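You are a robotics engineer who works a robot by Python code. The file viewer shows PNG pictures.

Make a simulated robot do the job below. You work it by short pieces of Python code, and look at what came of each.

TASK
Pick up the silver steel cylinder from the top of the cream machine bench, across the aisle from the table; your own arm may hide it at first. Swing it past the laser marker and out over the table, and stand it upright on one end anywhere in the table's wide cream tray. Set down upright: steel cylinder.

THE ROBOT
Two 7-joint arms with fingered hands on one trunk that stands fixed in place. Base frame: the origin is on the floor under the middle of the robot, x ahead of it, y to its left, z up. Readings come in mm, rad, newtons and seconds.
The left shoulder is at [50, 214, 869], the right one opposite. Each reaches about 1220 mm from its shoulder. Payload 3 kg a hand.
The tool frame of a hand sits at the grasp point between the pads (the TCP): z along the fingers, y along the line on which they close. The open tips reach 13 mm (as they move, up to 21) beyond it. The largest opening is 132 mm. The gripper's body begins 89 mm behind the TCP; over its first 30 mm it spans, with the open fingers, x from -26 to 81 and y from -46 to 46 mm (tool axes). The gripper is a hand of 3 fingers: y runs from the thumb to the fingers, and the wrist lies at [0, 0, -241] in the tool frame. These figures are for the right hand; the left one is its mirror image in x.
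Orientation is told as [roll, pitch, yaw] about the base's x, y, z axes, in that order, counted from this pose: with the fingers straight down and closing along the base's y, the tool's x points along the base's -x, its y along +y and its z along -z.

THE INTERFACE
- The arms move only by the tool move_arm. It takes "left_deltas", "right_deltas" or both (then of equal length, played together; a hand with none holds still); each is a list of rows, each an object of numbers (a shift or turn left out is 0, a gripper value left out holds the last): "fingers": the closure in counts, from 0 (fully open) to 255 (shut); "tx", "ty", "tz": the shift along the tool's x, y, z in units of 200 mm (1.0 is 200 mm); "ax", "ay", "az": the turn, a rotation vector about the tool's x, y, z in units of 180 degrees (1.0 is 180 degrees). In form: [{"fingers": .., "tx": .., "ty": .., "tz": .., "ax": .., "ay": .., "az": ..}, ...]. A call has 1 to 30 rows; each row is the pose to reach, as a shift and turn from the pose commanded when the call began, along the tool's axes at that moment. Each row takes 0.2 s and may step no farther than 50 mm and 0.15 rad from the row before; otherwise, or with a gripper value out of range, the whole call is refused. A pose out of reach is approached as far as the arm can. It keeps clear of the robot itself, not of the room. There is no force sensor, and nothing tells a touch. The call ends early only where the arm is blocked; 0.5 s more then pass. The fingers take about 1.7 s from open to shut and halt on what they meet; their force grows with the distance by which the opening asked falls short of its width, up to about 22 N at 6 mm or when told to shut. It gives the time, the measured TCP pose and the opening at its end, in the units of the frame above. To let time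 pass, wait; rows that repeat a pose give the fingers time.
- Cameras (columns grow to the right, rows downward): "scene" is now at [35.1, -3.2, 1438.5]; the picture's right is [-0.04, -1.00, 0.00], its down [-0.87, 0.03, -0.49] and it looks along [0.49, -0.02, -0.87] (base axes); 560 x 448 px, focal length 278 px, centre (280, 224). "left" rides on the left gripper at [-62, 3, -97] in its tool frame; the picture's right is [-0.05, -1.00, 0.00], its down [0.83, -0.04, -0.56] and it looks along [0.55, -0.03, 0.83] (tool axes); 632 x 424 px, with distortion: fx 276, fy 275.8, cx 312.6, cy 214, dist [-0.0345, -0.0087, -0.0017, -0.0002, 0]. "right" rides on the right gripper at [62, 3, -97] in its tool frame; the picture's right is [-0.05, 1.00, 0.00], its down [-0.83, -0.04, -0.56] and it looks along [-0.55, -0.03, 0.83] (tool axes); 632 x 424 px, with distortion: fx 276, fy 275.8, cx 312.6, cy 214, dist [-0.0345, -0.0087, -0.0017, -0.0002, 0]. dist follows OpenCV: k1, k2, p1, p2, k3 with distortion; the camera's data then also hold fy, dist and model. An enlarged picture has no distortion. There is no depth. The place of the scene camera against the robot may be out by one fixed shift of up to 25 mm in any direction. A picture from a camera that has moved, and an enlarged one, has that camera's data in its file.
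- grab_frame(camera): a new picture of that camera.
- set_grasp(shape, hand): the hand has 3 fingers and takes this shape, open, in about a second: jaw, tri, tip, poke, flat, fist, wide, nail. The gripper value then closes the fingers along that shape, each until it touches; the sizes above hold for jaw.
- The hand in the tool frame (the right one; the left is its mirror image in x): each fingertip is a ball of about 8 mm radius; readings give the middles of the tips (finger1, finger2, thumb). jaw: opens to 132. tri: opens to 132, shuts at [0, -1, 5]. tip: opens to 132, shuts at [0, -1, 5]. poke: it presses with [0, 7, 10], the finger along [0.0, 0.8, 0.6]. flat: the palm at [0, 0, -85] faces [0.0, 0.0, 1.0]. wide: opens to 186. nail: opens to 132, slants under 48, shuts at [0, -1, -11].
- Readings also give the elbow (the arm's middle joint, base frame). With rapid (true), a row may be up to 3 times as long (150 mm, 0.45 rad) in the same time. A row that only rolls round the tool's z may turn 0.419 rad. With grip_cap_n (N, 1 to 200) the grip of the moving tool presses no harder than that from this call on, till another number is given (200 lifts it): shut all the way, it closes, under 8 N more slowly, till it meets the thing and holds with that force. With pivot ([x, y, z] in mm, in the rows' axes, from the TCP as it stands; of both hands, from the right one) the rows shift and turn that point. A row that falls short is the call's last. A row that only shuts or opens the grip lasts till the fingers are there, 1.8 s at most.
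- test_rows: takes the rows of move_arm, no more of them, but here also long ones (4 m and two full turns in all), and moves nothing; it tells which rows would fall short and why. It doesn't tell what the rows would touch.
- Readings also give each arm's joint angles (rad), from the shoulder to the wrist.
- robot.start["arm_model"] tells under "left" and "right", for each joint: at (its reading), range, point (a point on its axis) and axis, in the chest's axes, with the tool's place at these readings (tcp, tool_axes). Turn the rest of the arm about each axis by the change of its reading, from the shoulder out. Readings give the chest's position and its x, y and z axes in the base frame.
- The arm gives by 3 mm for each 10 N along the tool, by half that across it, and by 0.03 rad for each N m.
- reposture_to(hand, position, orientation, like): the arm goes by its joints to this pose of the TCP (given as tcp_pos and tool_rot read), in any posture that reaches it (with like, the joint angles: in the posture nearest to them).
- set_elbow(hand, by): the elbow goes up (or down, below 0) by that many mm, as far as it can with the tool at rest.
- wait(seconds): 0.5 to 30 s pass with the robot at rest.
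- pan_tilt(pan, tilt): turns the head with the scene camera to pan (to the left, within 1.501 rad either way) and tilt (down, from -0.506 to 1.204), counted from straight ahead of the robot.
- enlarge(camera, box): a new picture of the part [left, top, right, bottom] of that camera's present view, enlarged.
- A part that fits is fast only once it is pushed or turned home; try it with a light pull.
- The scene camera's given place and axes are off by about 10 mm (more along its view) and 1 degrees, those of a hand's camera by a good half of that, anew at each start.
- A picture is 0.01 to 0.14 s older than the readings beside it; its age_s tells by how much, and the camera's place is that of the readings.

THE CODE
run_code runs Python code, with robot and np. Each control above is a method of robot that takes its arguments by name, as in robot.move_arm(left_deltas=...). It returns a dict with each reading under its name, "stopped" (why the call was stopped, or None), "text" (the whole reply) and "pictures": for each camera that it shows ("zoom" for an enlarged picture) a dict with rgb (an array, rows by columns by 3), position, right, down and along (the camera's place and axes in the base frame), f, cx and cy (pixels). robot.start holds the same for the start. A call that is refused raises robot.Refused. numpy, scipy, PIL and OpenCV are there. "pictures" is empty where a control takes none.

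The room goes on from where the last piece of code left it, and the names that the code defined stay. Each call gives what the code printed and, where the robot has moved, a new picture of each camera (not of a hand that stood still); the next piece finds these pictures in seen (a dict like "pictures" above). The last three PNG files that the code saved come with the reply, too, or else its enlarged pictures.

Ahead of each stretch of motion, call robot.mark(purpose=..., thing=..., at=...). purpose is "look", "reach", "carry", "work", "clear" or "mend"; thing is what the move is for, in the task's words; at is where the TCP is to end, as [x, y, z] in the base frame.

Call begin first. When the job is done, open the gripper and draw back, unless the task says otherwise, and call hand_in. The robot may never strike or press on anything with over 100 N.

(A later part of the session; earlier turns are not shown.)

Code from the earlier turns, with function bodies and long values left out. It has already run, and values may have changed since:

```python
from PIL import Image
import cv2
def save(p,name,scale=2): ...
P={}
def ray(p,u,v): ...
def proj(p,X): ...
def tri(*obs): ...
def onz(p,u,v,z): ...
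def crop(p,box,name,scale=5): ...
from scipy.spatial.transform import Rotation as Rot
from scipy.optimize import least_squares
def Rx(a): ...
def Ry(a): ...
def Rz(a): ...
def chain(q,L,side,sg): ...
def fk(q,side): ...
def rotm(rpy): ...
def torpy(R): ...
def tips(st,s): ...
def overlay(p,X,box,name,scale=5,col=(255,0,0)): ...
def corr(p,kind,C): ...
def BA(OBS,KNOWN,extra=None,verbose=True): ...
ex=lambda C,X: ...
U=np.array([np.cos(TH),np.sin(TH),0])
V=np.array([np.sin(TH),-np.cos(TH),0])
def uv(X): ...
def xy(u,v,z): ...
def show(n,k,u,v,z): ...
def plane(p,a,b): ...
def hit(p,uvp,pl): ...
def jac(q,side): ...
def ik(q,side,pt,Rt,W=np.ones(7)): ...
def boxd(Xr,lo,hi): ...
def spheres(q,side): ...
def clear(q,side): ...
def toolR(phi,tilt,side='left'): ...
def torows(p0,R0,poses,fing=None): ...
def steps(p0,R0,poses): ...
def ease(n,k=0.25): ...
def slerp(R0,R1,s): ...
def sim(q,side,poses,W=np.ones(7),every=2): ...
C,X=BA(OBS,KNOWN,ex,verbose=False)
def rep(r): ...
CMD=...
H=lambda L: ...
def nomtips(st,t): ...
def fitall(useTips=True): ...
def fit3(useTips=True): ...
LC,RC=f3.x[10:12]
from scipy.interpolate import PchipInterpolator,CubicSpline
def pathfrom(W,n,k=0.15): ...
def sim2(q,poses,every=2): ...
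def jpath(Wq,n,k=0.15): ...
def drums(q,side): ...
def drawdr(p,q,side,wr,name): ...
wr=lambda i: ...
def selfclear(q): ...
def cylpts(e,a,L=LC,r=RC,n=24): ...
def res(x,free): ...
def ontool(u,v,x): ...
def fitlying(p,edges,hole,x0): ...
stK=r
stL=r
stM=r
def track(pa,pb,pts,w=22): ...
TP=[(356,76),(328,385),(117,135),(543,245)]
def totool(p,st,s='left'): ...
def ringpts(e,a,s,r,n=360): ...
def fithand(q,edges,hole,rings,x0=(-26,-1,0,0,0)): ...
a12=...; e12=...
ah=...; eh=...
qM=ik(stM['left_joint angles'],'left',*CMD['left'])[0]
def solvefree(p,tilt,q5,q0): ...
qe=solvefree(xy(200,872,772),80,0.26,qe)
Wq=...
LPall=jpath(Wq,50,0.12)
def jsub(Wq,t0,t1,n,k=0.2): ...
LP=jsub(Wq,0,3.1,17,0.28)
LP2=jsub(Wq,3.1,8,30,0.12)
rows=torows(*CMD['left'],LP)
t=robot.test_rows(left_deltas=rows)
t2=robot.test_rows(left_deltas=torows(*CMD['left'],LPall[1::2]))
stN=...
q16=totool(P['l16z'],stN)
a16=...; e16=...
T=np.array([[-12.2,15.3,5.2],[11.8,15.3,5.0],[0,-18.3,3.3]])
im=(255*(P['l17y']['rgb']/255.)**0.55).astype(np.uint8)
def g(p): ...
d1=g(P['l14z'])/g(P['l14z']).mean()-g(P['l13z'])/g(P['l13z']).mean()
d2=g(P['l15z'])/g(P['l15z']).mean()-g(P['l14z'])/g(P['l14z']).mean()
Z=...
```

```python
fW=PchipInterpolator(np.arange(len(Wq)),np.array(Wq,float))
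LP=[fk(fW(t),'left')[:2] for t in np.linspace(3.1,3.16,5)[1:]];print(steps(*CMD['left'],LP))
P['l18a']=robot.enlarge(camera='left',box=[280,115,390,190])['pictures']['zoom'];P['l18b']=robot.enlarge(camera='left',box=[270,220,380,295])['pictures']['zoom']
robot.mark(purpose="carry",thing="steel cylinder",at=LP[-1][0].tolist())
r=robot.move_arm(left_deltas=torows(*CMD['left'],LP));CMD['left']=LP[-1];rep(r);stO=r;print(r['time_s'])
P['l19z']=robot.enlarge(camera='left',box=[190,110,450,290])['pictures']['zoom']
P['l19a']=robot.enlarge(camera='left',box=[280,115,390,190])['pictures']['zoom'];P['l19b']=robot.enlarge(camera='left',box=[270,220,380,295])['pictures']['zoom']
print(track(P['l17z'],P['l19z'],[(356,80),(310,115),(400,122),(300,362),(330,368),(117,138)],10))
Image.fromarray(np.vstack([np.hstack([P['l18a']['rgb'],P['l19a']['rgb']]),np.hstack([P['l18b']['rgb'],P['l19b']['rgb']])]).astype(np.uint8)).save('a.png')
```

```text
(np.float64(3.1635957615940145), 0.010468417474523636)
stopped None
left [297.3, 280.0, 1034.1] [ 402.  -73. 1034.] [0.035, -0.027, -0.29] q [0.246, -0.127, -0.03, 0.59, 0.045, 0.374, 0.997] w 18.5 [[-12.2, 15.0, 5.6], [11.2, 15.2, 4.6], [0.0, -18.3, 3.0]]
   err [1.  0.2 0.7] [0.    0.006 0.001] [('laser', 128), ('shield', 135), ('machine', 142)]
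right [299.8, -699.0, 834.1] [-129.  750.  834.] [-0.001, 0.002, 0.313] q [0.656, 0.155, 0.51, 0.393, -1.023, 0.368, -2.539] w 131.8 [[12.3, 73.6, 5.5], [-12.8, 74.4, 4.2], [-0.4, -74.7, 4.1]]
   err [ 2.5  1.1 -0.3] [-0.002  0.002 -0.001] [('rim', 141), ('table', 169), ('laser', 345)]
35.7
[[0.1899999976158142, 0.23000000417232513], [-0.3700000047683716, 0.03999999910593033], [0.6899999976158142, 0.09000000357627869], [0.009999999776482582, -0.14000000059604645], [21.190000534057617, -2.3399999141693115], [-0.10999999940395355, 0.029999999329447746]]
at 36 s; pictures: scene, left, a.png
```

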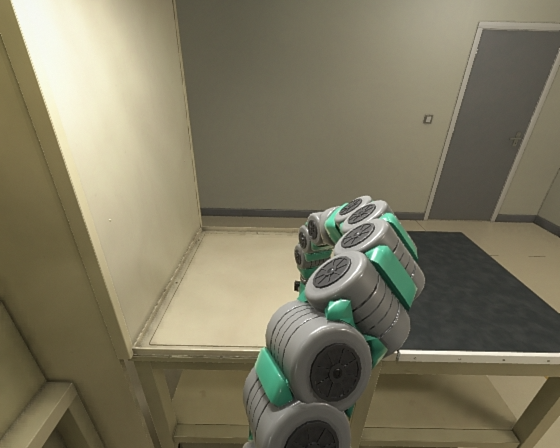

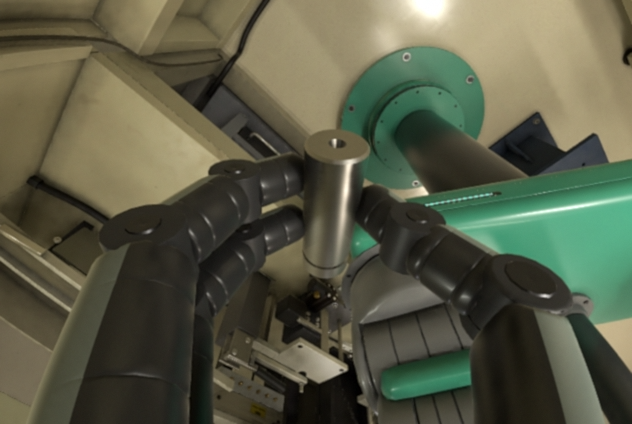

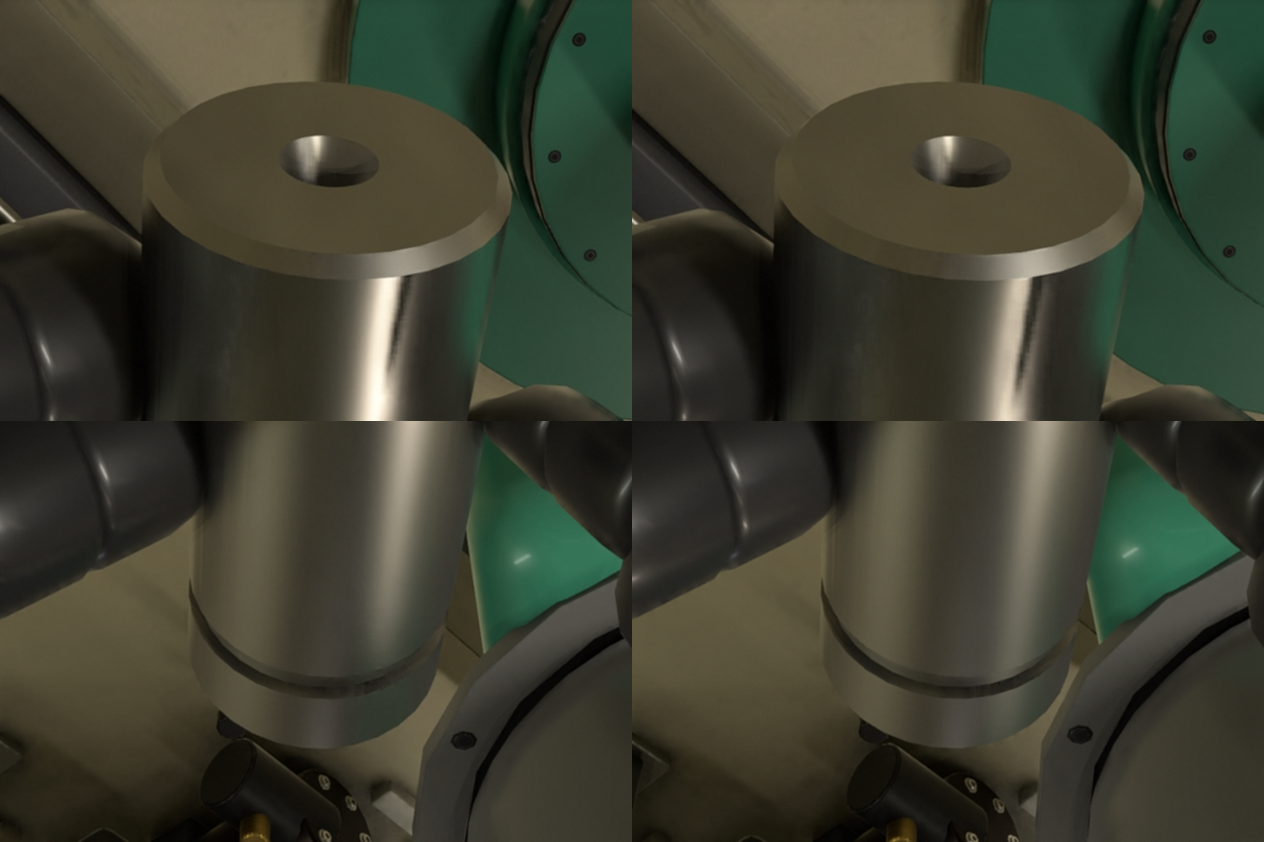

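```python
qO=fW(3.16);print(qO.round(3))
Wq2=[qO,[-0.33,-0.195,0,0.6,0,0.40,1.03],[-0.76,-0.14,0,0.595,0.0,0.22,1.03],[-0.88,-0.02,0,0.56,0.03,-0.08,1.06],[-0.93,0.22,0,0.44,0.12,-0.22,1.2],qe]
LPa=jsub(Wq2,0,3,30,0.2);print(steps(*CMD['left'],LPa));qs=sim2(stO['left_joint angles'],LPa,2)
print([(-R[2]).round(2).tolist() for p,R in LPa[::3]+LPa[-1:]])
LPb=jsub(Wq2,3,5,30,0.2);qs2=sim2(qs[-1],LPb,3)
print([(-R[2]).round(2).tolist() for p,R in LPb[::4]+LPb[-1:]])
print(robot.test_rows(left_deltas=torows(*CMD['left'],LPa))['text'])
```

```text
[ 0.245 -0.129 -0.008  0.592  0.     0.37   1.03 ]
min rows 14.001406052825592
(np.float64(27.27641464552936), 0.08182618110064466)
0 [ 397.  -70. 1035.] [ 0.23 -0.13 -0.03  0.59  0.04  0.37  0.99] 0.0 [('head', 50), ('mast', 83), ('laser', 126), ('shield', 131)]
2 [ 379.  -55. 1043.] [ 0.15 -0.15 -0.03  0.59  0.05  0.38  0.99] 0.0 [('head', 49), ('mast', 89), ('laser', 113), ('shield', 113)]
4 [ 352.  -34. 1054.] [ 0.02 -0.17 -0.03  0.6   0.05  0.39  0.98] 0.0 [('head', 56), ('shield', 89), ('laser', 97), ('mast', 104)]
6 [ 322.  -10. 1063.] [-0.13 -0.19 -0.03  0.6   0.06  0.4   0.97] 0.0 [('head', 61), ('shield', 71), ('laser', 87), ('mast', 117)]
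8 [ 295.   12. 1068.] [-0.3  -0.19 -0.04  0.6   0.07  0.4   0.97] 0.0 [('head', 69), ('shield', 74), ('laser', 83), ('mast', 125)]
10 [ 276.   46. 1069.] [-0.45 -0.19 -0.04  0.6   0.08  0.38  0.96] 0.0 [('head', 74), ('laser', 76), ('shield', 84), ('mast', 125)]
12 [ 267.   98. 1073.] [-0.58 -0.18 -0.04  0.6   0.09  0.34  0.96] 0.0 [('shield', 65), ('laser', 67), ('head', 72), ('mast', 125)]
14 [ 258.  151. 1080.] [-0.67 -0.16 -0.03  0.6   0.09  0.29  0.95] 0.0 [('shield', 60), ('laser', 66), ('head', 68), ('mast', 125)]
16 [ 249.  204. 1089.] [-0.74 -0.14 -0.03  0.6   0.1   0.24  0.95] 0.0 [('head', 63), ('shield', 65), ('laser', 69), ('mast', 125)]
18 [ 244.  256. 1103.] [-0.78 -0.13 -0.03  0.59  0.1   0.18  0.95] 0.0 [('head', 57), ('shield', 66), ('laser', 74), ('mast', 122)]
20 [ 242.  307. 1123.] [-0.81 -0.11 -0.02  0.59  0.11  0.12  0.95] 0.0 [('head', 53), ('shield', 66), ('laser', 77), ('mast', 120)]
22 [ 240.  356. 1147.] [-0.83 -0.09 -0.01  0.58  0.11  0.06  0.95] 0.0 [('head', 50), ('shield', 74), ('laser', 79), ('mast', 119)]
24 [ 237.  405. 1171.] [-0.85 -0.07 -0.    0.58  0.11  0.    0.95] 0.0 [('head', 49), ('laser', 81), ('shield', 95), ('mast', 120)]
26 [ 235.  446. 1189.] [-0.87 -0.04  0.01  0.57  0.11 -0.05  0.95] 0.0 [('head', 52), ('laser', 83), ('shield', 105), ('mast', 122)]
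28 [ 234.  472. 1193.] [-0.88 -0.03  0.02  0.56  0.11 -0.07  0.95] 0.0 [('head', 55), ('laser', 84), ('shield', 111), ('mast', 124)]
29 [ 233.  478. 1193.] [-0.89 -0.02  0.02  0.56  0.11 -0.08  0.95] 0.0 [('head', 55), ('laser', 85), ('shield', 112), ('mast', 125)]
[[0.03, -0.04, 1.0], [0.05, -0.04, 1.0], [0.09, -0.06, 0.99], [0.11, -0.07, 0.99], [0.22, -0.13, 0.97], [0.36, -0.22, 0.91], [0.5, -0.3, 0.82], [0.63, -0.37, 0.68], [0.75, -0.42, 0.52], [0.81, -0.43, 0.39], [0.83, -0.43, 0.36]]
min rows 12.242765829412404
0 [ 233.  483. 1193.] [-0.89 -0.02  0.02  0.56  0.11 -0.09  0.95] 0.0 [('head', 56), ('laser', 85), ('shield', 112), ('mast', 125)]
3 [ 232.  524. 1187.] [-0.91  0.02  0.03  0.54  0.12 -0.12  0.96] 0.0 [('head', 61), ('laser', 89), ('shield', 112), ('mast', 125)]
6 [ 235.  589. 1166.] [-0.93  0.08  0.05  0.52  0.12 -0.17  0.97] 0.0 [('laser', 81), ('head', 82), ('shield', 115), ('mast', 119)]
9 [ 238.  648. 1126.] [-0.97  0.14  0.08  0.48  0.11 -0.21  0.99] 0.0 [('laser', 74), ('head', 106), ('shield', 107), ('mast', 109)]
12 [ 238.  695. 1072.] [-1.01  0.2   0.11  0.45  0.09 -0.22  1.02] 0.0 [('laser', 72), ('shield', 100), ('mast', 101), ('right', 138)]
15 [ 235.  734. 1012.] [-1.05  0.26  0.14  0.41  0.07 -0.22  1.07] 0.0 [('laser', 80), ('mast', 93), ('shield', 104), ('right', 135)]
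18 [231. 777. 955.] [-1.11  0.32  0.16  0.36  0.05 -0.22  1.15] 0.0 [('mast', 84), ('laser', 109), ('shield', 116), ('right', 118)]
21 [224. 818. 897.] [-1.15  0.39  0.16  0.29  0.04 -0.21  1.28] 0.0 [('mast', 77), ('right', 92), ('shield', 139), ('machine', 142)]
24 [213. 852. 835.] [-1.17  0.47  0.14  0.22  0.07 -0.19  1.4 ] 0.0 [('mast', 75), ('right', 76), ('rim', 109), ('table', 135)]
27 [203. 869. 786.] [-1.17  0.53  0.13  0.17  0.11 -0.17  1.47] 0.0 [('rim', 63), ('right', 71), ('mast', 75), ('table', 83)]
29 [200. 872. 772.] [-1.17  0.54  0.12  0.15  0.13 -0.16  1.48] 0.0 [('rim', 49), ('table', 68), ('right', 71), ('mast', 75)]
[[0.83, -0.43, 0.35], [0.87, -0.41, 0.27], [0.91, -0.35, 0.19], [0.94, -0.29, 0.18], [0.95, -0.23, 0.21], [0.97, -0.16, 0.19], [0.98, -0.07, 0.17], [0.98, -0.01, 0.17], [0.98, -0.0, 0.17]]
every row is in reach
left fingertips at the last pose, as now bent (base frame): [[470.0, -278.0, 1208.0], [474.0, -265.0, 1188.0], [445.0, -284.0, 1185.0]]
at 36 s; pictures: scene
```

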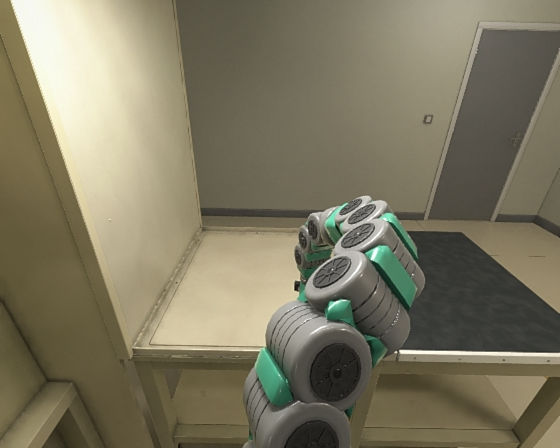

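```python
Wq2=[qO,[-0.35,-0.195,0,0.6,0.01,0.40,1.05],[-0.79,-0.14,0,0.595,0.12,0.22,1.18],[-0.94,-0.01,0,0.555,0.29,-0.08,1.37],[-0.98,0.22,0,0.44,0.28,-0.21,1.39],qe]
LPa=jsub(Wq2,0,3,30,0.2);print(steps(*CMD['left'],LPa));qs=sim2(stO['left_joint angles'],LPa,2)
print([(-R[2]).round(2).tolist() for p,R in LPa[::3]+LPa[-1:]])
LPb=jsub(Wq2,3,5,30,0.2);qs2=sim2(qs[-1],LPb,4)
rows=torows(*CMD['left'],LPa);t=robot.test_rows(left_deltas=rows);print(t['text'])
worst={k:min({**clear(q,'left'),**selfclear(q)}[k] for q in qs) for k in ['laser','shield','head']};print(worst)
if t['text'].startswith('every row is in reach') and min(worst['laser'],worst['shield'])>55 and worst['head']>30:
    robot.mark(purpose="carry",thing="steel cylinder",at=LPa[-1][0].tolist())
    r=robot.move_arm(left_deltas=rows);CMD['left']=LPa[-1];rep(r);stP=r
    P['l20z']=robot.enlarge(camera='left',box=[190,110,450,290])['pictures']['zoom'];save(P['l20z'],'a.png',2)
```

```text
min rows 13.987095658839431
(np.float64(27.24766832969894), 0.08174148686728838)
0 [ 397.  -70. 1035.] [ 0.23 -0.13 -0.03  0.59  0.04  0.37  0.99] 0.0 [('head', 50), ('mast', 83), ('laser', 126), ('shield', 131)]
2 [ 379.  -55. 1043.] [ 0.15 -0.15 -0.03  0.59  0.05  0.38  0.99] 0.0 [('head', 49), ('mast', 89), ('laser', 113), ('shield', 113)]
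4 [ 352.  -32. 1054.] [ 0.02 -0.17 -0.03  0.6   0.06  0.39  0.98] 0.0 [('head', 56), ('shield', 88), ('laser', 96), ('mast', 104)]
6 [ 320.   -8. 1063.] [-0.14 -0.19 -0.03  0.6   0.07  0.4   0.98] 0.0 [('head', 61), ('shield', 69), ('laser', 85), ('mast', 117)]
8 [ 289.   16. 1068.] [-0.31 -0.19 -0.04  0.6   0.08  0.4   0.98] 0.0 [('head', 69), ('shield', 75), ('laser', 82), ('mast', 125)]
10 [ 264.   57. 1069.] [-0.49 -0.19 -0.04  0.6   0.11  0.38  1.  ] 0.0 [('head', 74), ('laser', 76), ('shield', 90), ('mast', 125)]
12 [ 248.  108. 1074.] [-0.6  -0.18 -0.04  0.6   0.15  0.34  1.02] 0.0 [('head', 71), ('laser', 72), ('shield', 76), ('mast', 125)]
14 [ 232.  160. 1081.] [-0.69 -0.16 -0.04  0.6   0.18  0.29  1.05] 0.0 [('head', 67), ('laser', 74), ('shield', 81), ('mast', 125)]
16 [ 216.  211. 1090.] [-0.77 -0.15 -0.03  0.6   0.22  0.24  1.08] 0.0 [('head', 61), ('laser', 82), ('shield', 92), ('mast', 123)]
18 [ 206.  263. 1104.] [-0.82 -0.13 -0.03  0.59  0.26  0.18  1.12] 0.0 [('head', 56), ('laser', 89), ('shield', 98), ('mast', 120)]
20 [ 202.  314. 1123.] [-0.85 -0.11 -0.02  0.59  0.29  0.13  1.16] 0.0 [('head', 50), ('laser', 94), ('shield', 99), ('mast', 117)]
22 [ 202.  364. 1145.] [-0.88 -0.09 -0.01  0.58  0.33  0.07  1.2 ] 0.0 [('head', 45), ('laser', 98), ('shield', 102), ('mast', 114)]
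24 [ 206.  413. 1167.] [-0.91 -0.06 -0.    0.57  0.36  0.01  1.23] 0.0 [('head', 43), ('laser', 101), ('mast', 114), ('shield', 117)]
26 [ 211.  455. 1181.] [-0.93 -0.04  0.01  0.56  0.38 -0.05  1.25] 0.0 [('head', 45), ('laser', 102), ('mast', 117), ('shield', 125)]
28 [ 214.  481. 1184.] [-0.95 -0.02  0.02  0.56  0.38 -0.08  1.25] 0.0 [('head', 49), ('laser', 104), ('mast', 119), ('shield', 131)]
29 [ 215.  487. 1183.] [-0.95 -0.01  0.02  0.56  0.38 -0.08  1.25] 0.0 [('head', 50), ('laser', 104), ('mast', 119), ('shield', 131)]
[[0.03, -0.04, 1.0], [0.05, -0.04, 1.0], [0.09, -0.05, 0.99], [0.13, -0.05, 0.99], [0.26, -0.08, 0.96], [0.42, -0.09, 0.9], [0.58, -0.08, 0.81], [0.73, -0.04, 0.68], [0.85, 0.01, 0.52], [0.91, 0.05, 0.4], [0.92, 0.05, 0.38]]
min rows 11.773357972968077
0 [ 216.  493. 1182.] [-0.95 -0.01  0.02  0.55  0.38 -0.09  1.25] 0.0 [('head', 50), ('laser', 105), ('mast', 120), ('shield', 131)]
4 [ 221.  550. 1168.] [-0.98  0.05  0.04  0.53  0.36 -0.14  1.25] 0.0 [('head', 60), ('laser', 101), ('mast', 122), ('shield', 134)]
8 [ 225.  630. 1124.] [-1.01  0.13  0.07  0.49  0.31 -0.2   1.25] 0.0 [('head', 89), ('laser', 96), ('mast', 108), ('right', 119)]
12 [ 224.  692. 1057.] [-1.04  0.21  0.08  0.45  0.27 -0.22  1.27] 0.0 [('laser', 98), ('mast', 98), ('right', 112), ('shield', 126)]
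16 [219. 743. 981.] [-1.07  0.28  0.09  0.4   0.23 -0.21  1.3 ] 0.0 [('mast', 91), ('laser', 108), ('right', 109), ('shield', 132)]
20 [213. 800. 909.] [-1.09  0.37  0.09  0.32  0.19 -0.21  1.35] 0.0 [('mast', 86), ('right', 89), ('machine', 142), ('shield', 144)]
24 [206. 850. 833.] [-1.09  0.46  0.08  0.23  0.18 -0.19  1.41] 0.0 [('right', 81), ('mast', 86), ('rim', 109), ('table', 130)]
28 [200. 871. 777.] [-1.09  0.53  0.07  0.17  0.19 -0.17  1.43] 0.0 [('rim', 54), ('table', 74), ('right', 82), ('mast', 86)]
29 [200. 872. 772.] [-1.09  0.54  0.07  0.16  0.19 -0.17  1.43] 0.0 [('rim', 49), ('table', 68), ('right', 83), ('mast', 87)]
every row is in reach
left fingertips at the last pose, as now bent (base frame): [[465.0, -289.0, 1192.0], [458.0, -283.0, 1170.0], [435.0, -306.0, 1183.0]]
{'laser': 72, 'shield': 69, 'head': 43}
stopped None
left [443.7, -292.3, 1183.8] [ 213.  487. 1184.] [-0.133, -1.176, -0.721] q [-0.955, -0.009, 0.023, 0.553, 0.429, -0.082, 1.201] w 18.3 [[-12.2, 15.0, 5.6], [11.9, 13.1, 4.6], [0.0, -18.3, 3.0]]
   err [-2.1 -0.7  0.9] [0.001 0.003 0.002] [('laser', 106), ('shield', 133), ('machine', 142)]
right [299.8, -699.1, 834.1] [-129.  750.  834.] [-0.001, 0.002, 0.313] q [0.656, 0.155, 0.51, 0.393, -1.023, 0.368, -2.539] w 131.8 [[12.3, 73.6, 5.5], [-12.8, 74.4, 4.2], [-0.4, -74.7, 4.1]]
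   err [ 2.5  1.  -0.3] [-0.002  0.002 -0.001] [('rim', 141), ('table', 169), ('laser', 345)]
at 42 s; pictures: scene, left, a.png
```

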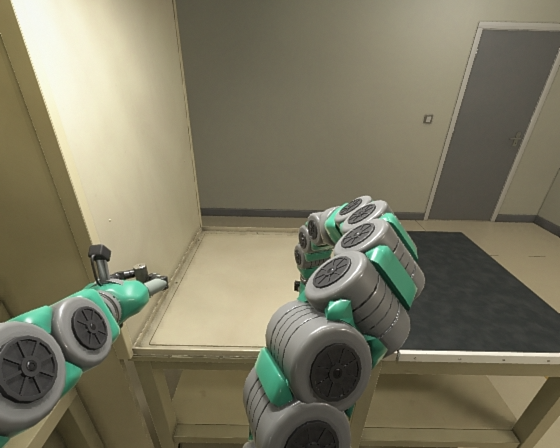

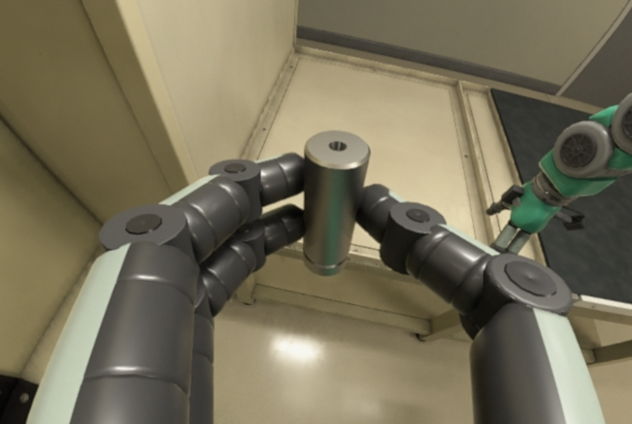

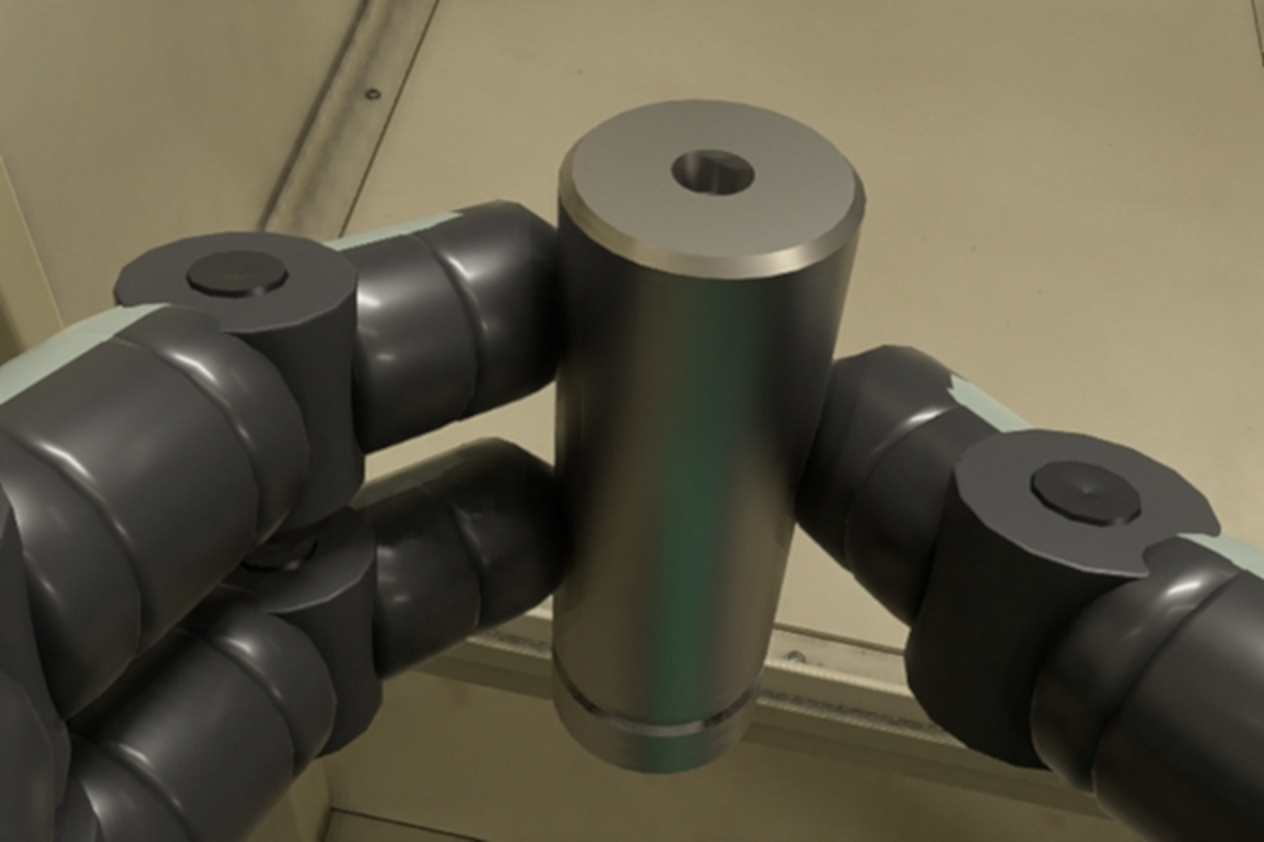

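```python
q20=totool(P['l20z'],stP)
e20,a20=fithand(q20,H([(558,185),(556,400),(553,600),(552,690),(866,205),(833,360),(797,520),(765,660),(752,712)]),(356.5,86),[(1,RC,H([(720,278),(620,256),(820,262)])),(LC-1,RC,H([(660,773)]))],(-26,-1,-4,0.24,-0.01))
qP=ik(stP['left_joint angles'],'left',*CMD['left'])[0]
qm=solvefree(xy(215,720,1040),83,0.35,[-1.0,0.22,0,0.44,0.3,-0.25,1.3])
qe=solvefree(xy(205,862,770),77,0.3,qe)
Wq3=[qP,qm,qe];LPb=jsub(Wq3,0,2,28,0.2);print(steps(*CMD['left'],LPb));qs2=sim2(qP,LPb,3)
print([(-R[2]).round(2).tolist() for p,R in LPb[::3]+LPb[-1:]])
rows=torows(*CMD['left'],LPb);t=robot.test_rows(left_deltas=rows);print(t['text'])
worst={k:min({**clear(q,'left'),**selfclear(q)}[k] for q in qs2) for k in ['laser','shield','head','rim','right']};print(worst)
if t['text'].startswith('every row is in reach') and min(worst.values())>35:
    robot.mark(purpose="carry",thing="steel cylinder",at=LPb[-1][0].tolist())
    r=robot.move_arm(left_deltas=rows);CMD['left']=LPb[-1];rep(r);stQ=r
    P['l21z']=robot.enlarge(camera='left',box=[190,110,450,290])['pictures']['zoom'];save(P['l21z'],'a.png',2)
```

```text
[-26.53   0.32  -2.05] [12.95 -1.  ] [ 0.7 -0.4 -0.3 -0.7 -0.6  0.9  0.7  0.  -1.7  0.3  0.2  0.7  0.2  0.4  0.9]
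heading 77.1 cost 0.0
heading 81.5 cost 0.0
min rows 11.817576133638731
(np.float64(24.656630524199926), 0.039981694142137494)
0 [ 217.  493. 1181.] [-0.96 -0.01  0.03  0.55  0.42 -0.09  1.2 ] 0.0 [('head', 53), ('laser', 105), ('mast', 123), ('shield', 131)]
3 [ 226.  534. 1169.] [-0.98  0.03  0.03  0.54  0.42 -0.14  1.2 ] 0.0 [('head', 55), ('laser', 108), ('mast', 120), ('right', 133)]
6 [ 230.  603. 1145.] [-1.02  0.1   0.05  0.51  0.4  -0.21  1.21] 0.0 [('head', 77), ('laser', 105), ('right', 110), ('mast', 111)]
9 [ 223.  665. 1107.] [-1.06  0.17  0.07  0.48  0.34 -0.26  1.24] 0.0 [('right', 94), ('mast', 99), ('head', 102), ('laser', 108)]
12 [ 216.  713. 1052.] [-1.08  0.24  0.08  0.44  0.3  -0.27  1.27] 0.0 [('right', 91), ('mast', 92), ('laser', 114), ('head', 139)]
15 [212. 751. 988.] [-1.09  0.29  0.08  0.4   0.28 -0.27  1.29] 0.0 [('mast', 87), ('right', 88), ('laser', 125), ('machine', 142)]
18 [208. 790. 925.] [-1.1   0.36  0.08  0.34  0.26 -0.26  1.32] 0.0 [('right', 78), ('mast', 85), ('machine', 142), ('laser', 149)]
21 [205. 827. 861.] [-1.1   0.43  0.07  0.28  0.25 -0.23  1.36] 0.0 [('right', 76), ('mast', 86), ('rim', 134), ('machine', 142)]
24 [204. 854. 800.] [-1.08  0.49  0.06  0.21  0.24 -0.19  1.38] 0.0 [('rim', 78), ('right', 80), ('mast', 87), ('table', 97)]
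27 [205. 862. 770.] [-1.07  0.52  0.06  0.18  0.23 -0.16  1.39] 0.0 [('rim', 54), ('table', 69), ('right', 84), ('mast', 88)]
[[0.93, 0.05, 0.37], [0.95, 0.03, 0.31], [0.98, 0.02, 0.21], [0.99, 0.01, 0.13], [0.99, 0.0, 0.12], [0.99, -0.01, 0.14], [0.99, -0.01, 0.15], [0.99, -0.01, 0.17], [0.98, -0.0, 0.2], [0.97, -0.0, 0.22], [0.97, -0.0, 0.22]]
every row is in reach
left fingertips at the last pose, as now bent (base frame): [[658.0, -608.0, 781.0], [653.0, -604.0, 757.0], [630.0, -626.0, 769.0]]
{'laser': 105, 'shield': 131, 'head': 53, 'rim': 54, 'right': 74}
stopped None
left [641.7, -612.1, 771.0] [205. 863. 771.] [-0.016, -1.346, -0.827] q [-1.026, 0.518, 0.023, 0.183, 0.272, -0.168, 1.365] w 18.2 [[-12.2, 15.0, 5.6], [11.9, 13.1, 4.6], [0.0, -18.3, 3.0]]
   err [ 0.3 -0.8  1. ] [-0.004  0.001  0.004] [('rim', 54), ('table', 69), ('machine', 142)]
right [299.8, -699.1, 834.0] [-129.  750.  834.] [-0.001, 0.002, 0.313] q [0.656, 0.155, 0.51, 0.393, -1.023, 0.368, -2.539] w 131.8 [[12.3, 73.6, 5.5], [-12.8, 74.4, 4.2], [-0.4, -74.7, 4.1]]
   err [ 2.5  1.  -0.4] [-0.002  0.002 -0.001] [('rim', 141), ('table', 169), ('laser', 345)]
at 48 s; pictures: scene, left, a.png
```

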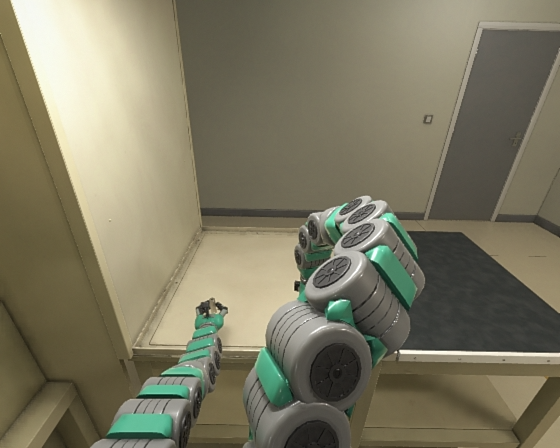

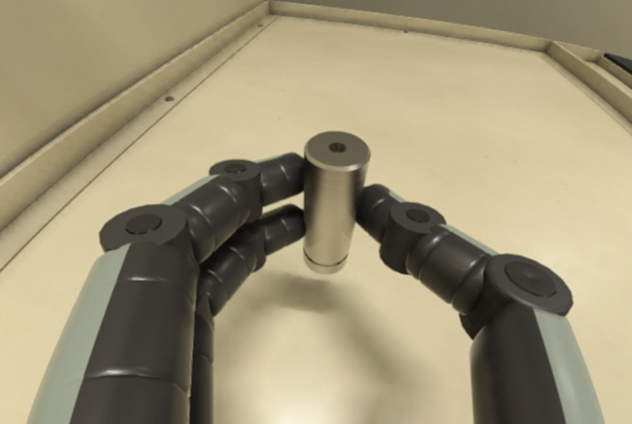

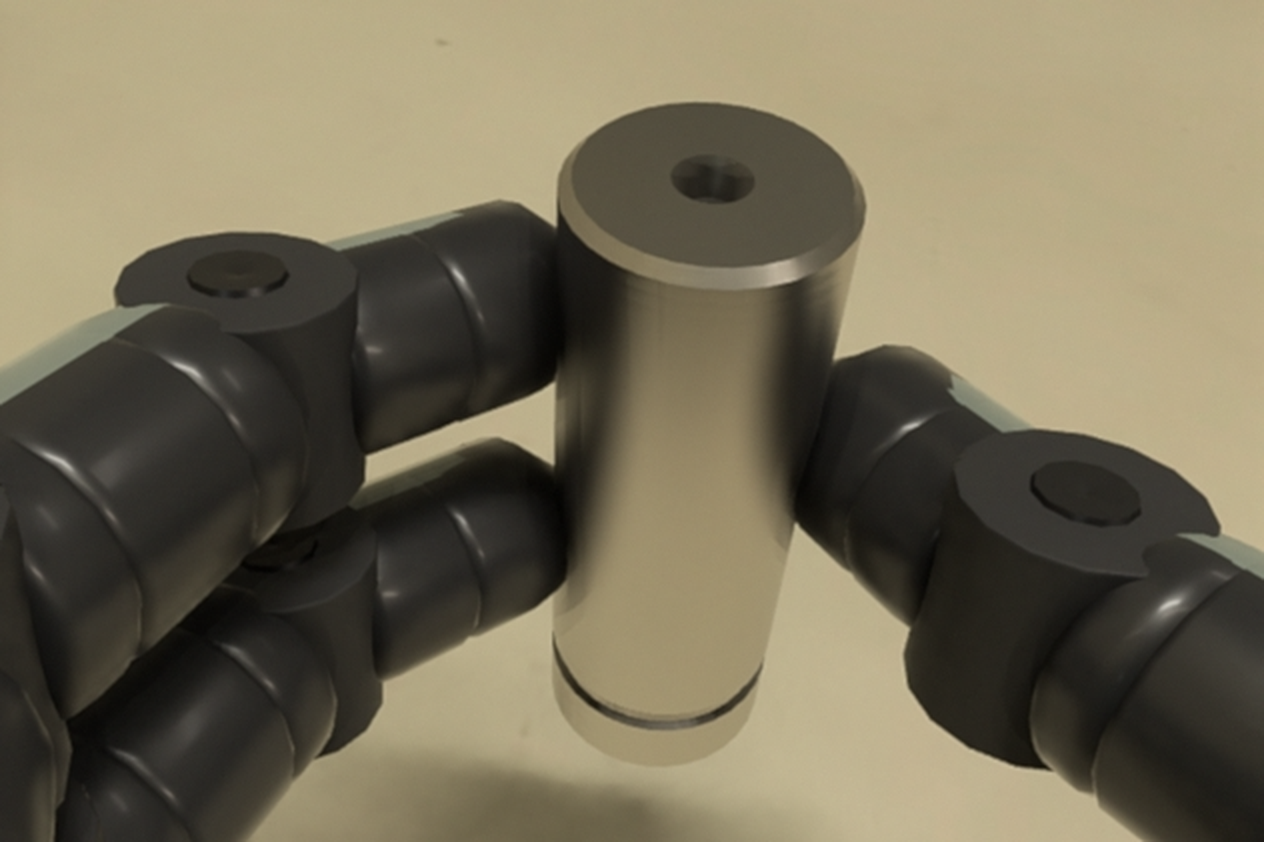

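```python
q21=totool(P['l21z'],stQ)
e21,a21=fithand(q21,H([(557,190),(556,400),(554,600),(553,680),(867,210),(834,360),(798,520),(765,655),(752,705)]),(356.5,89.5),[(1,RC,H([(720,290),(620,267),(820,272)])),(LC-1,RC,H([(660,767)]))],(-26,-1,-4,0.26,-0.01))
R=rotm(stQ['left_tool_rot']);pt=np.array(stQ['left_tcp_pos']);ew=pt+R@e21;aw=R@a21;print('top',ew.round(1),'axis',aw.round(3),'in room',(aw@U).round(3),(aw@V).round(3),'bottom',(ew-LC*aw).round(1))
P['r3']=robot.grab_frame(camera='right')['pictures']['right'];P['l21']=robot.grab_frame(camera='left')['pictures']['left']
overlay(corr(P['r3'],'r',C),cylpts(ew,aw,n=8),(0,0,632,424),'a.png',2)
c=proj(corr(P['r3'],'r',C),ew-LC/2*aw)[0];print(c)
P['r3z']=robot.enlarge(camera='right',box=[int(c[0]-70),int(c[1]-55),int(c[0]+70),int(min(424,c[1]+45))])['pictures']['zoom'];save(P['r3z'],'b.png',2)
P['l21a']=robot.enlarge(camera='left',box=[130,0,330,130])['pictures']['zoom'];save(P['l21a'],'c.png',2)
```

```text
[-25.2   -1.25  -5.91] [14.5  -1.07] [ 0.7 -0.4 -0.6 -0.4 -0.8  0.6  1.7 -0.1 -2.   0.3  0.2  0.5  0.2  0.2  0.9]
top [ 640.7 -612.8  796.9] axis [-0.003  0.036  0.999] in room 0.017 -0.031 bottom [ 640.9 -615.   734.1]
[306.09845788 404.11058334]
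at 48 s; pictures: a.png, b.png, c.png
```

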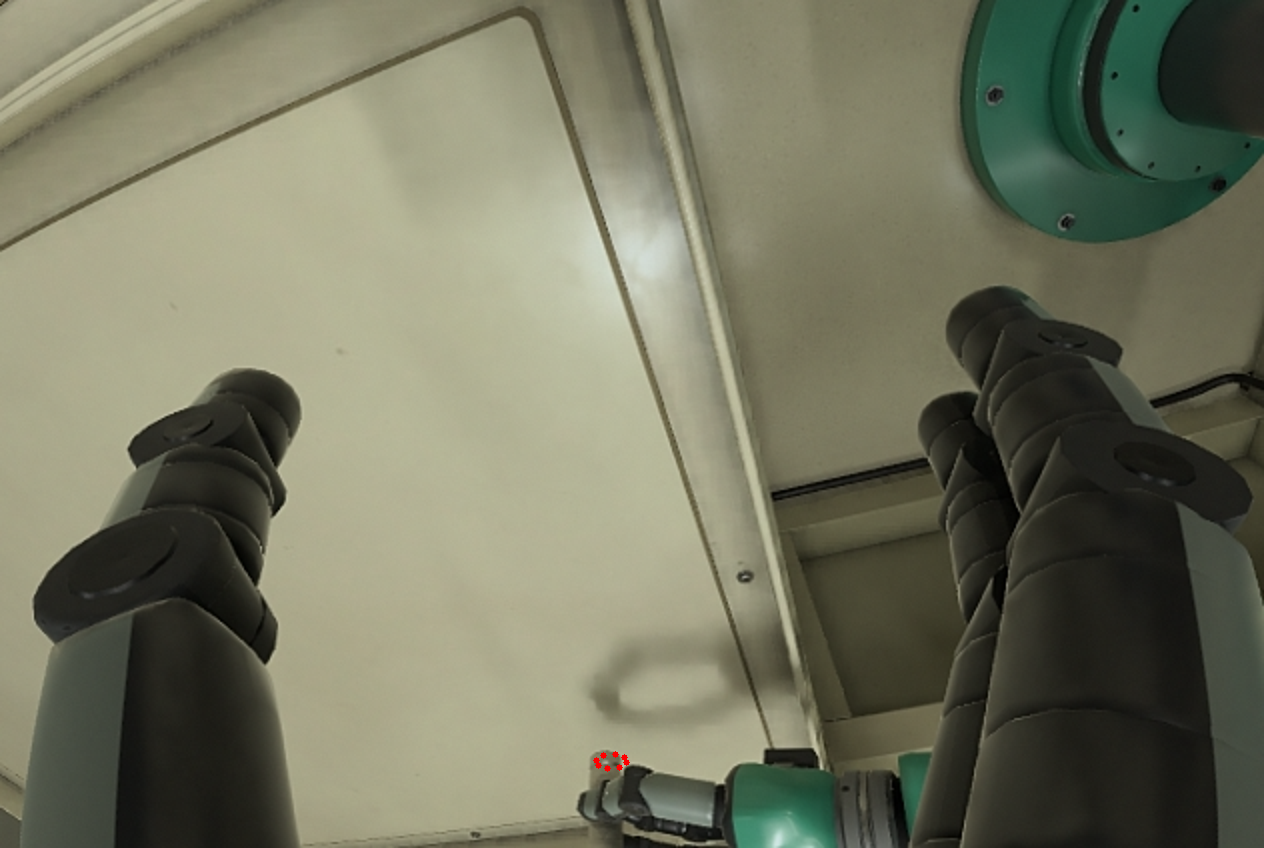

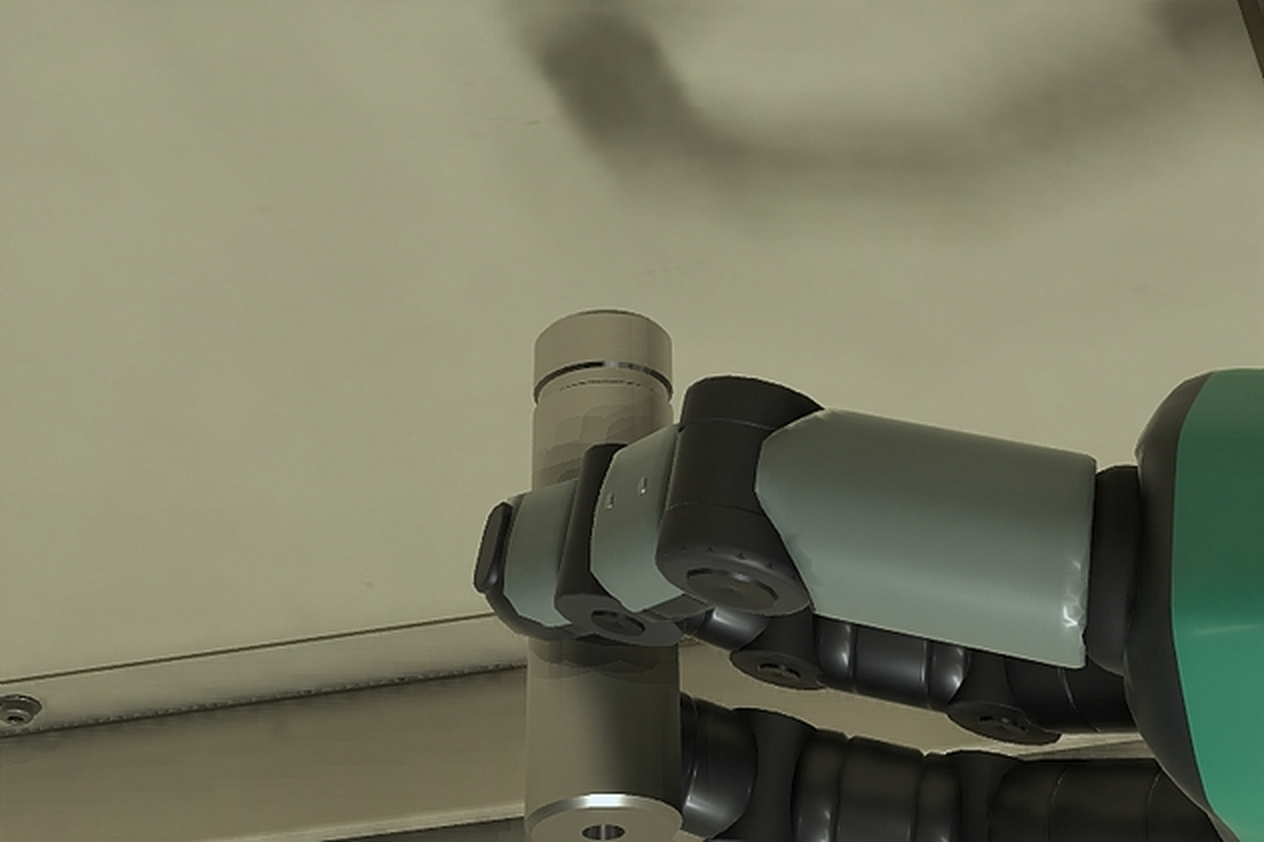

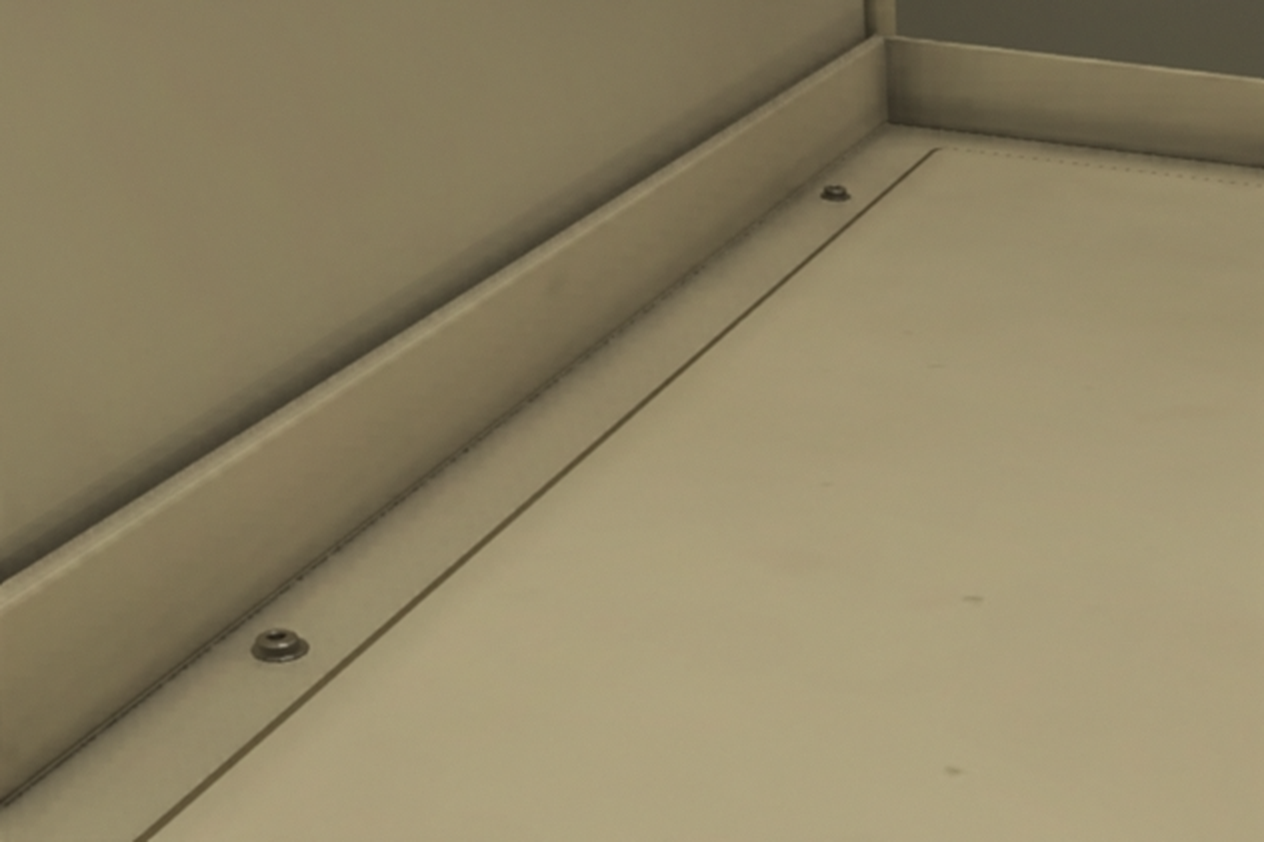

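```python
P['r3y']=robot.enlarge(camera='right',box=[340,340,480,424])['pictures']['zoom']
G=np.array([[28,y,z] for y in [-30,0,30] for z in [-89,-110,-138,-160,-181]])@R.T+pt
overlay(corr(P['r3y'],'r',C),G,(0,0,632,421),'a.png',2)
Q={k:corr(P[k],k[0],C) for k in P}
print('left screw far',tri((Q['l21a'],417.5,95),(Q['s3a'],78,112.5)))
print('left screw mid',tri((Q['l21a'],139,319),(Q['r3z'],8.5,358)),tri((Q['l21a'],139,319),(Q['l20z'],186.5,47)),tri((Q['l21a'],139,319),(Q['l20z'],186.5,47),(Q['r3z'],8.5,358)))
print('front screw',tri((Q['r2a'],268,72),(Q['l20z'],398,328)))
for n,(u,v) in dict(a=(972,599),b=(953,771)).items():
    p=onz(Q['l21a'],u/2,v/2,683.5);print(n,p,2*proj(Q['l20z'],p),2*proj(Q['r3'],p),2*proj(Q['r3z'],p))
p=onz(Q['l21z'],442/2,43/2,683.5);print(p,2*proj(Q['l20z'],p),2*proj(Q['r3'],p))
qr=Q['r3z']
E=H([(535,360),(532,480),(528,660),(526,790),(672,345),(674,420),(678,660),(681,790)])
def res(x):
    e=x[:3];a=np.array([0,0,1.])+x[3]*V+x[4]*U;a/=np.linalg.norm(a);r=[]
    for u,v in E:
        o,d=ray(qr,u,v);n=np.cross(d,a);r.append((abs((e-o)@n)/np.linalg.norm(n)-RC)/0.2)
    return r+list(proj(qr,e)[0]-(302,416))+[(e-ew)@U/1.0,(x[4]-aw@U)/0.003]
g_=least_squares(res,[*ew,0,0]);print(g_.x.round(3),g_.fun.round(1),(g_.x[:3]-ew).round(1))
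```

```text
left screw far (array([ 1155.6, -1001.4,   690.7]), [2.9, 2.9])
left screw mid (array([ 973. , -689.9,  679.4]), [0.2, 0.2]) (array([ 968.5, -686.5,  680.6]), [2.0, 2.0]) (array([ 971.5, -688.7,  678.9]), [1.5, 2.8, 1.4])
front screw (array([ 496.5, -562.5,  678.1]), [2.4, 2.4])
a [ 885.1 -812.   683.5] [[589.21939276  73.04234359]] [[360.89879075 792.54185323]] [[-502.01606876  523.258685  ]]
b [ 828.7 -754.5  683.5] [[590.96138225 151.7551957 ]] [[421.54557656 776.23213432]] [[-221.7769855   437.89153793]]
[ 828.4 -754.3  683.5] [[591.07938609 152.12496768]] [[421.77267234 776.12348845]]
[ 642.129 -617.206  796.45    -0.024    0.018] [ 1.3  1.4  1.3  0.6  1.1  1.5  0.7  1.  -0.3  0.  -1.3  0.1] [ 1.4 -4.4 -0.4]
at 48 s; pictures: a.png
```

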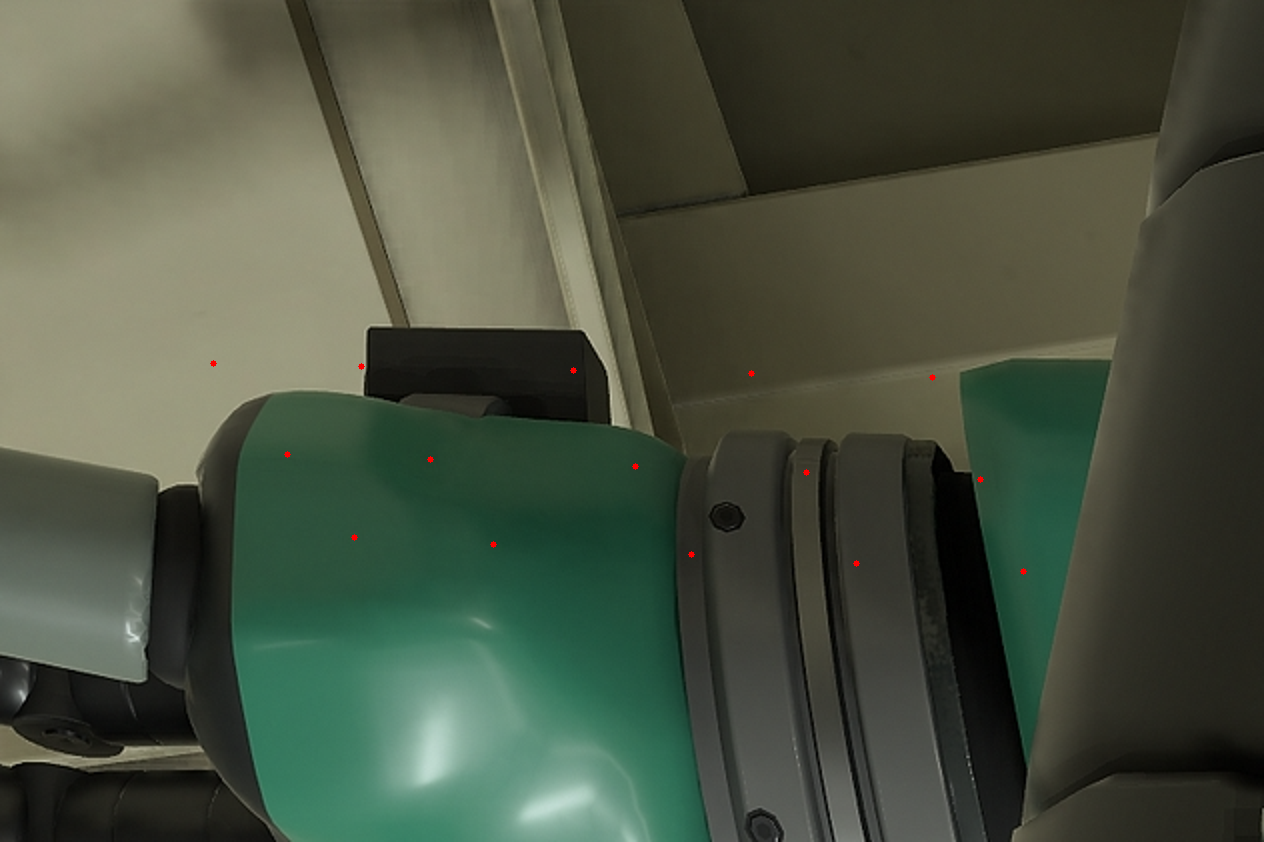

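```python
P['s5a']=robot.enlarge(camera='scene',box=[270,245,350,315])['pictures']['zoom'];Q['s5a']=corr(P['s5a'],'s',C)
Rr=rotm(stQ['right_tool_rot']);pr=np.array(stQ['right_tcp_pos'])
G=np.array([[x,0,z] for x in [-28,-40,-50,-60] for z in [-100,-110,-120,-130,-140]])@Rr.T+pr
overlay(Q['s5a'],G,(0,0,560,448),'a.png',2)
print(stP['pictures'].keys())
if 'left' in stP['pictures']:
    P['l20']=stP['pictures']['left'];Q['l20']=corr(P['l20'],'l',C);overlay(Q['l20'],G,(470,140,610,270),'b.png',7)
P['s5b']=robot.enlarge(camera='scene',box=[130,260,270,380])['pictures']['zoom'];Q['s5b']=corr(P['s5b'],'s',C);save(P['s5b'],'c.png',2)
print('stain',tri((Q['l21a'],486,299.5),(Q['l20z'],289.5,36)))
```

```text
dict_keys([])
stain (array([ 893.7, -815.6,  678.6]), [3.3, 3.3])
at 48 s; pictures: a.png, c.png
```

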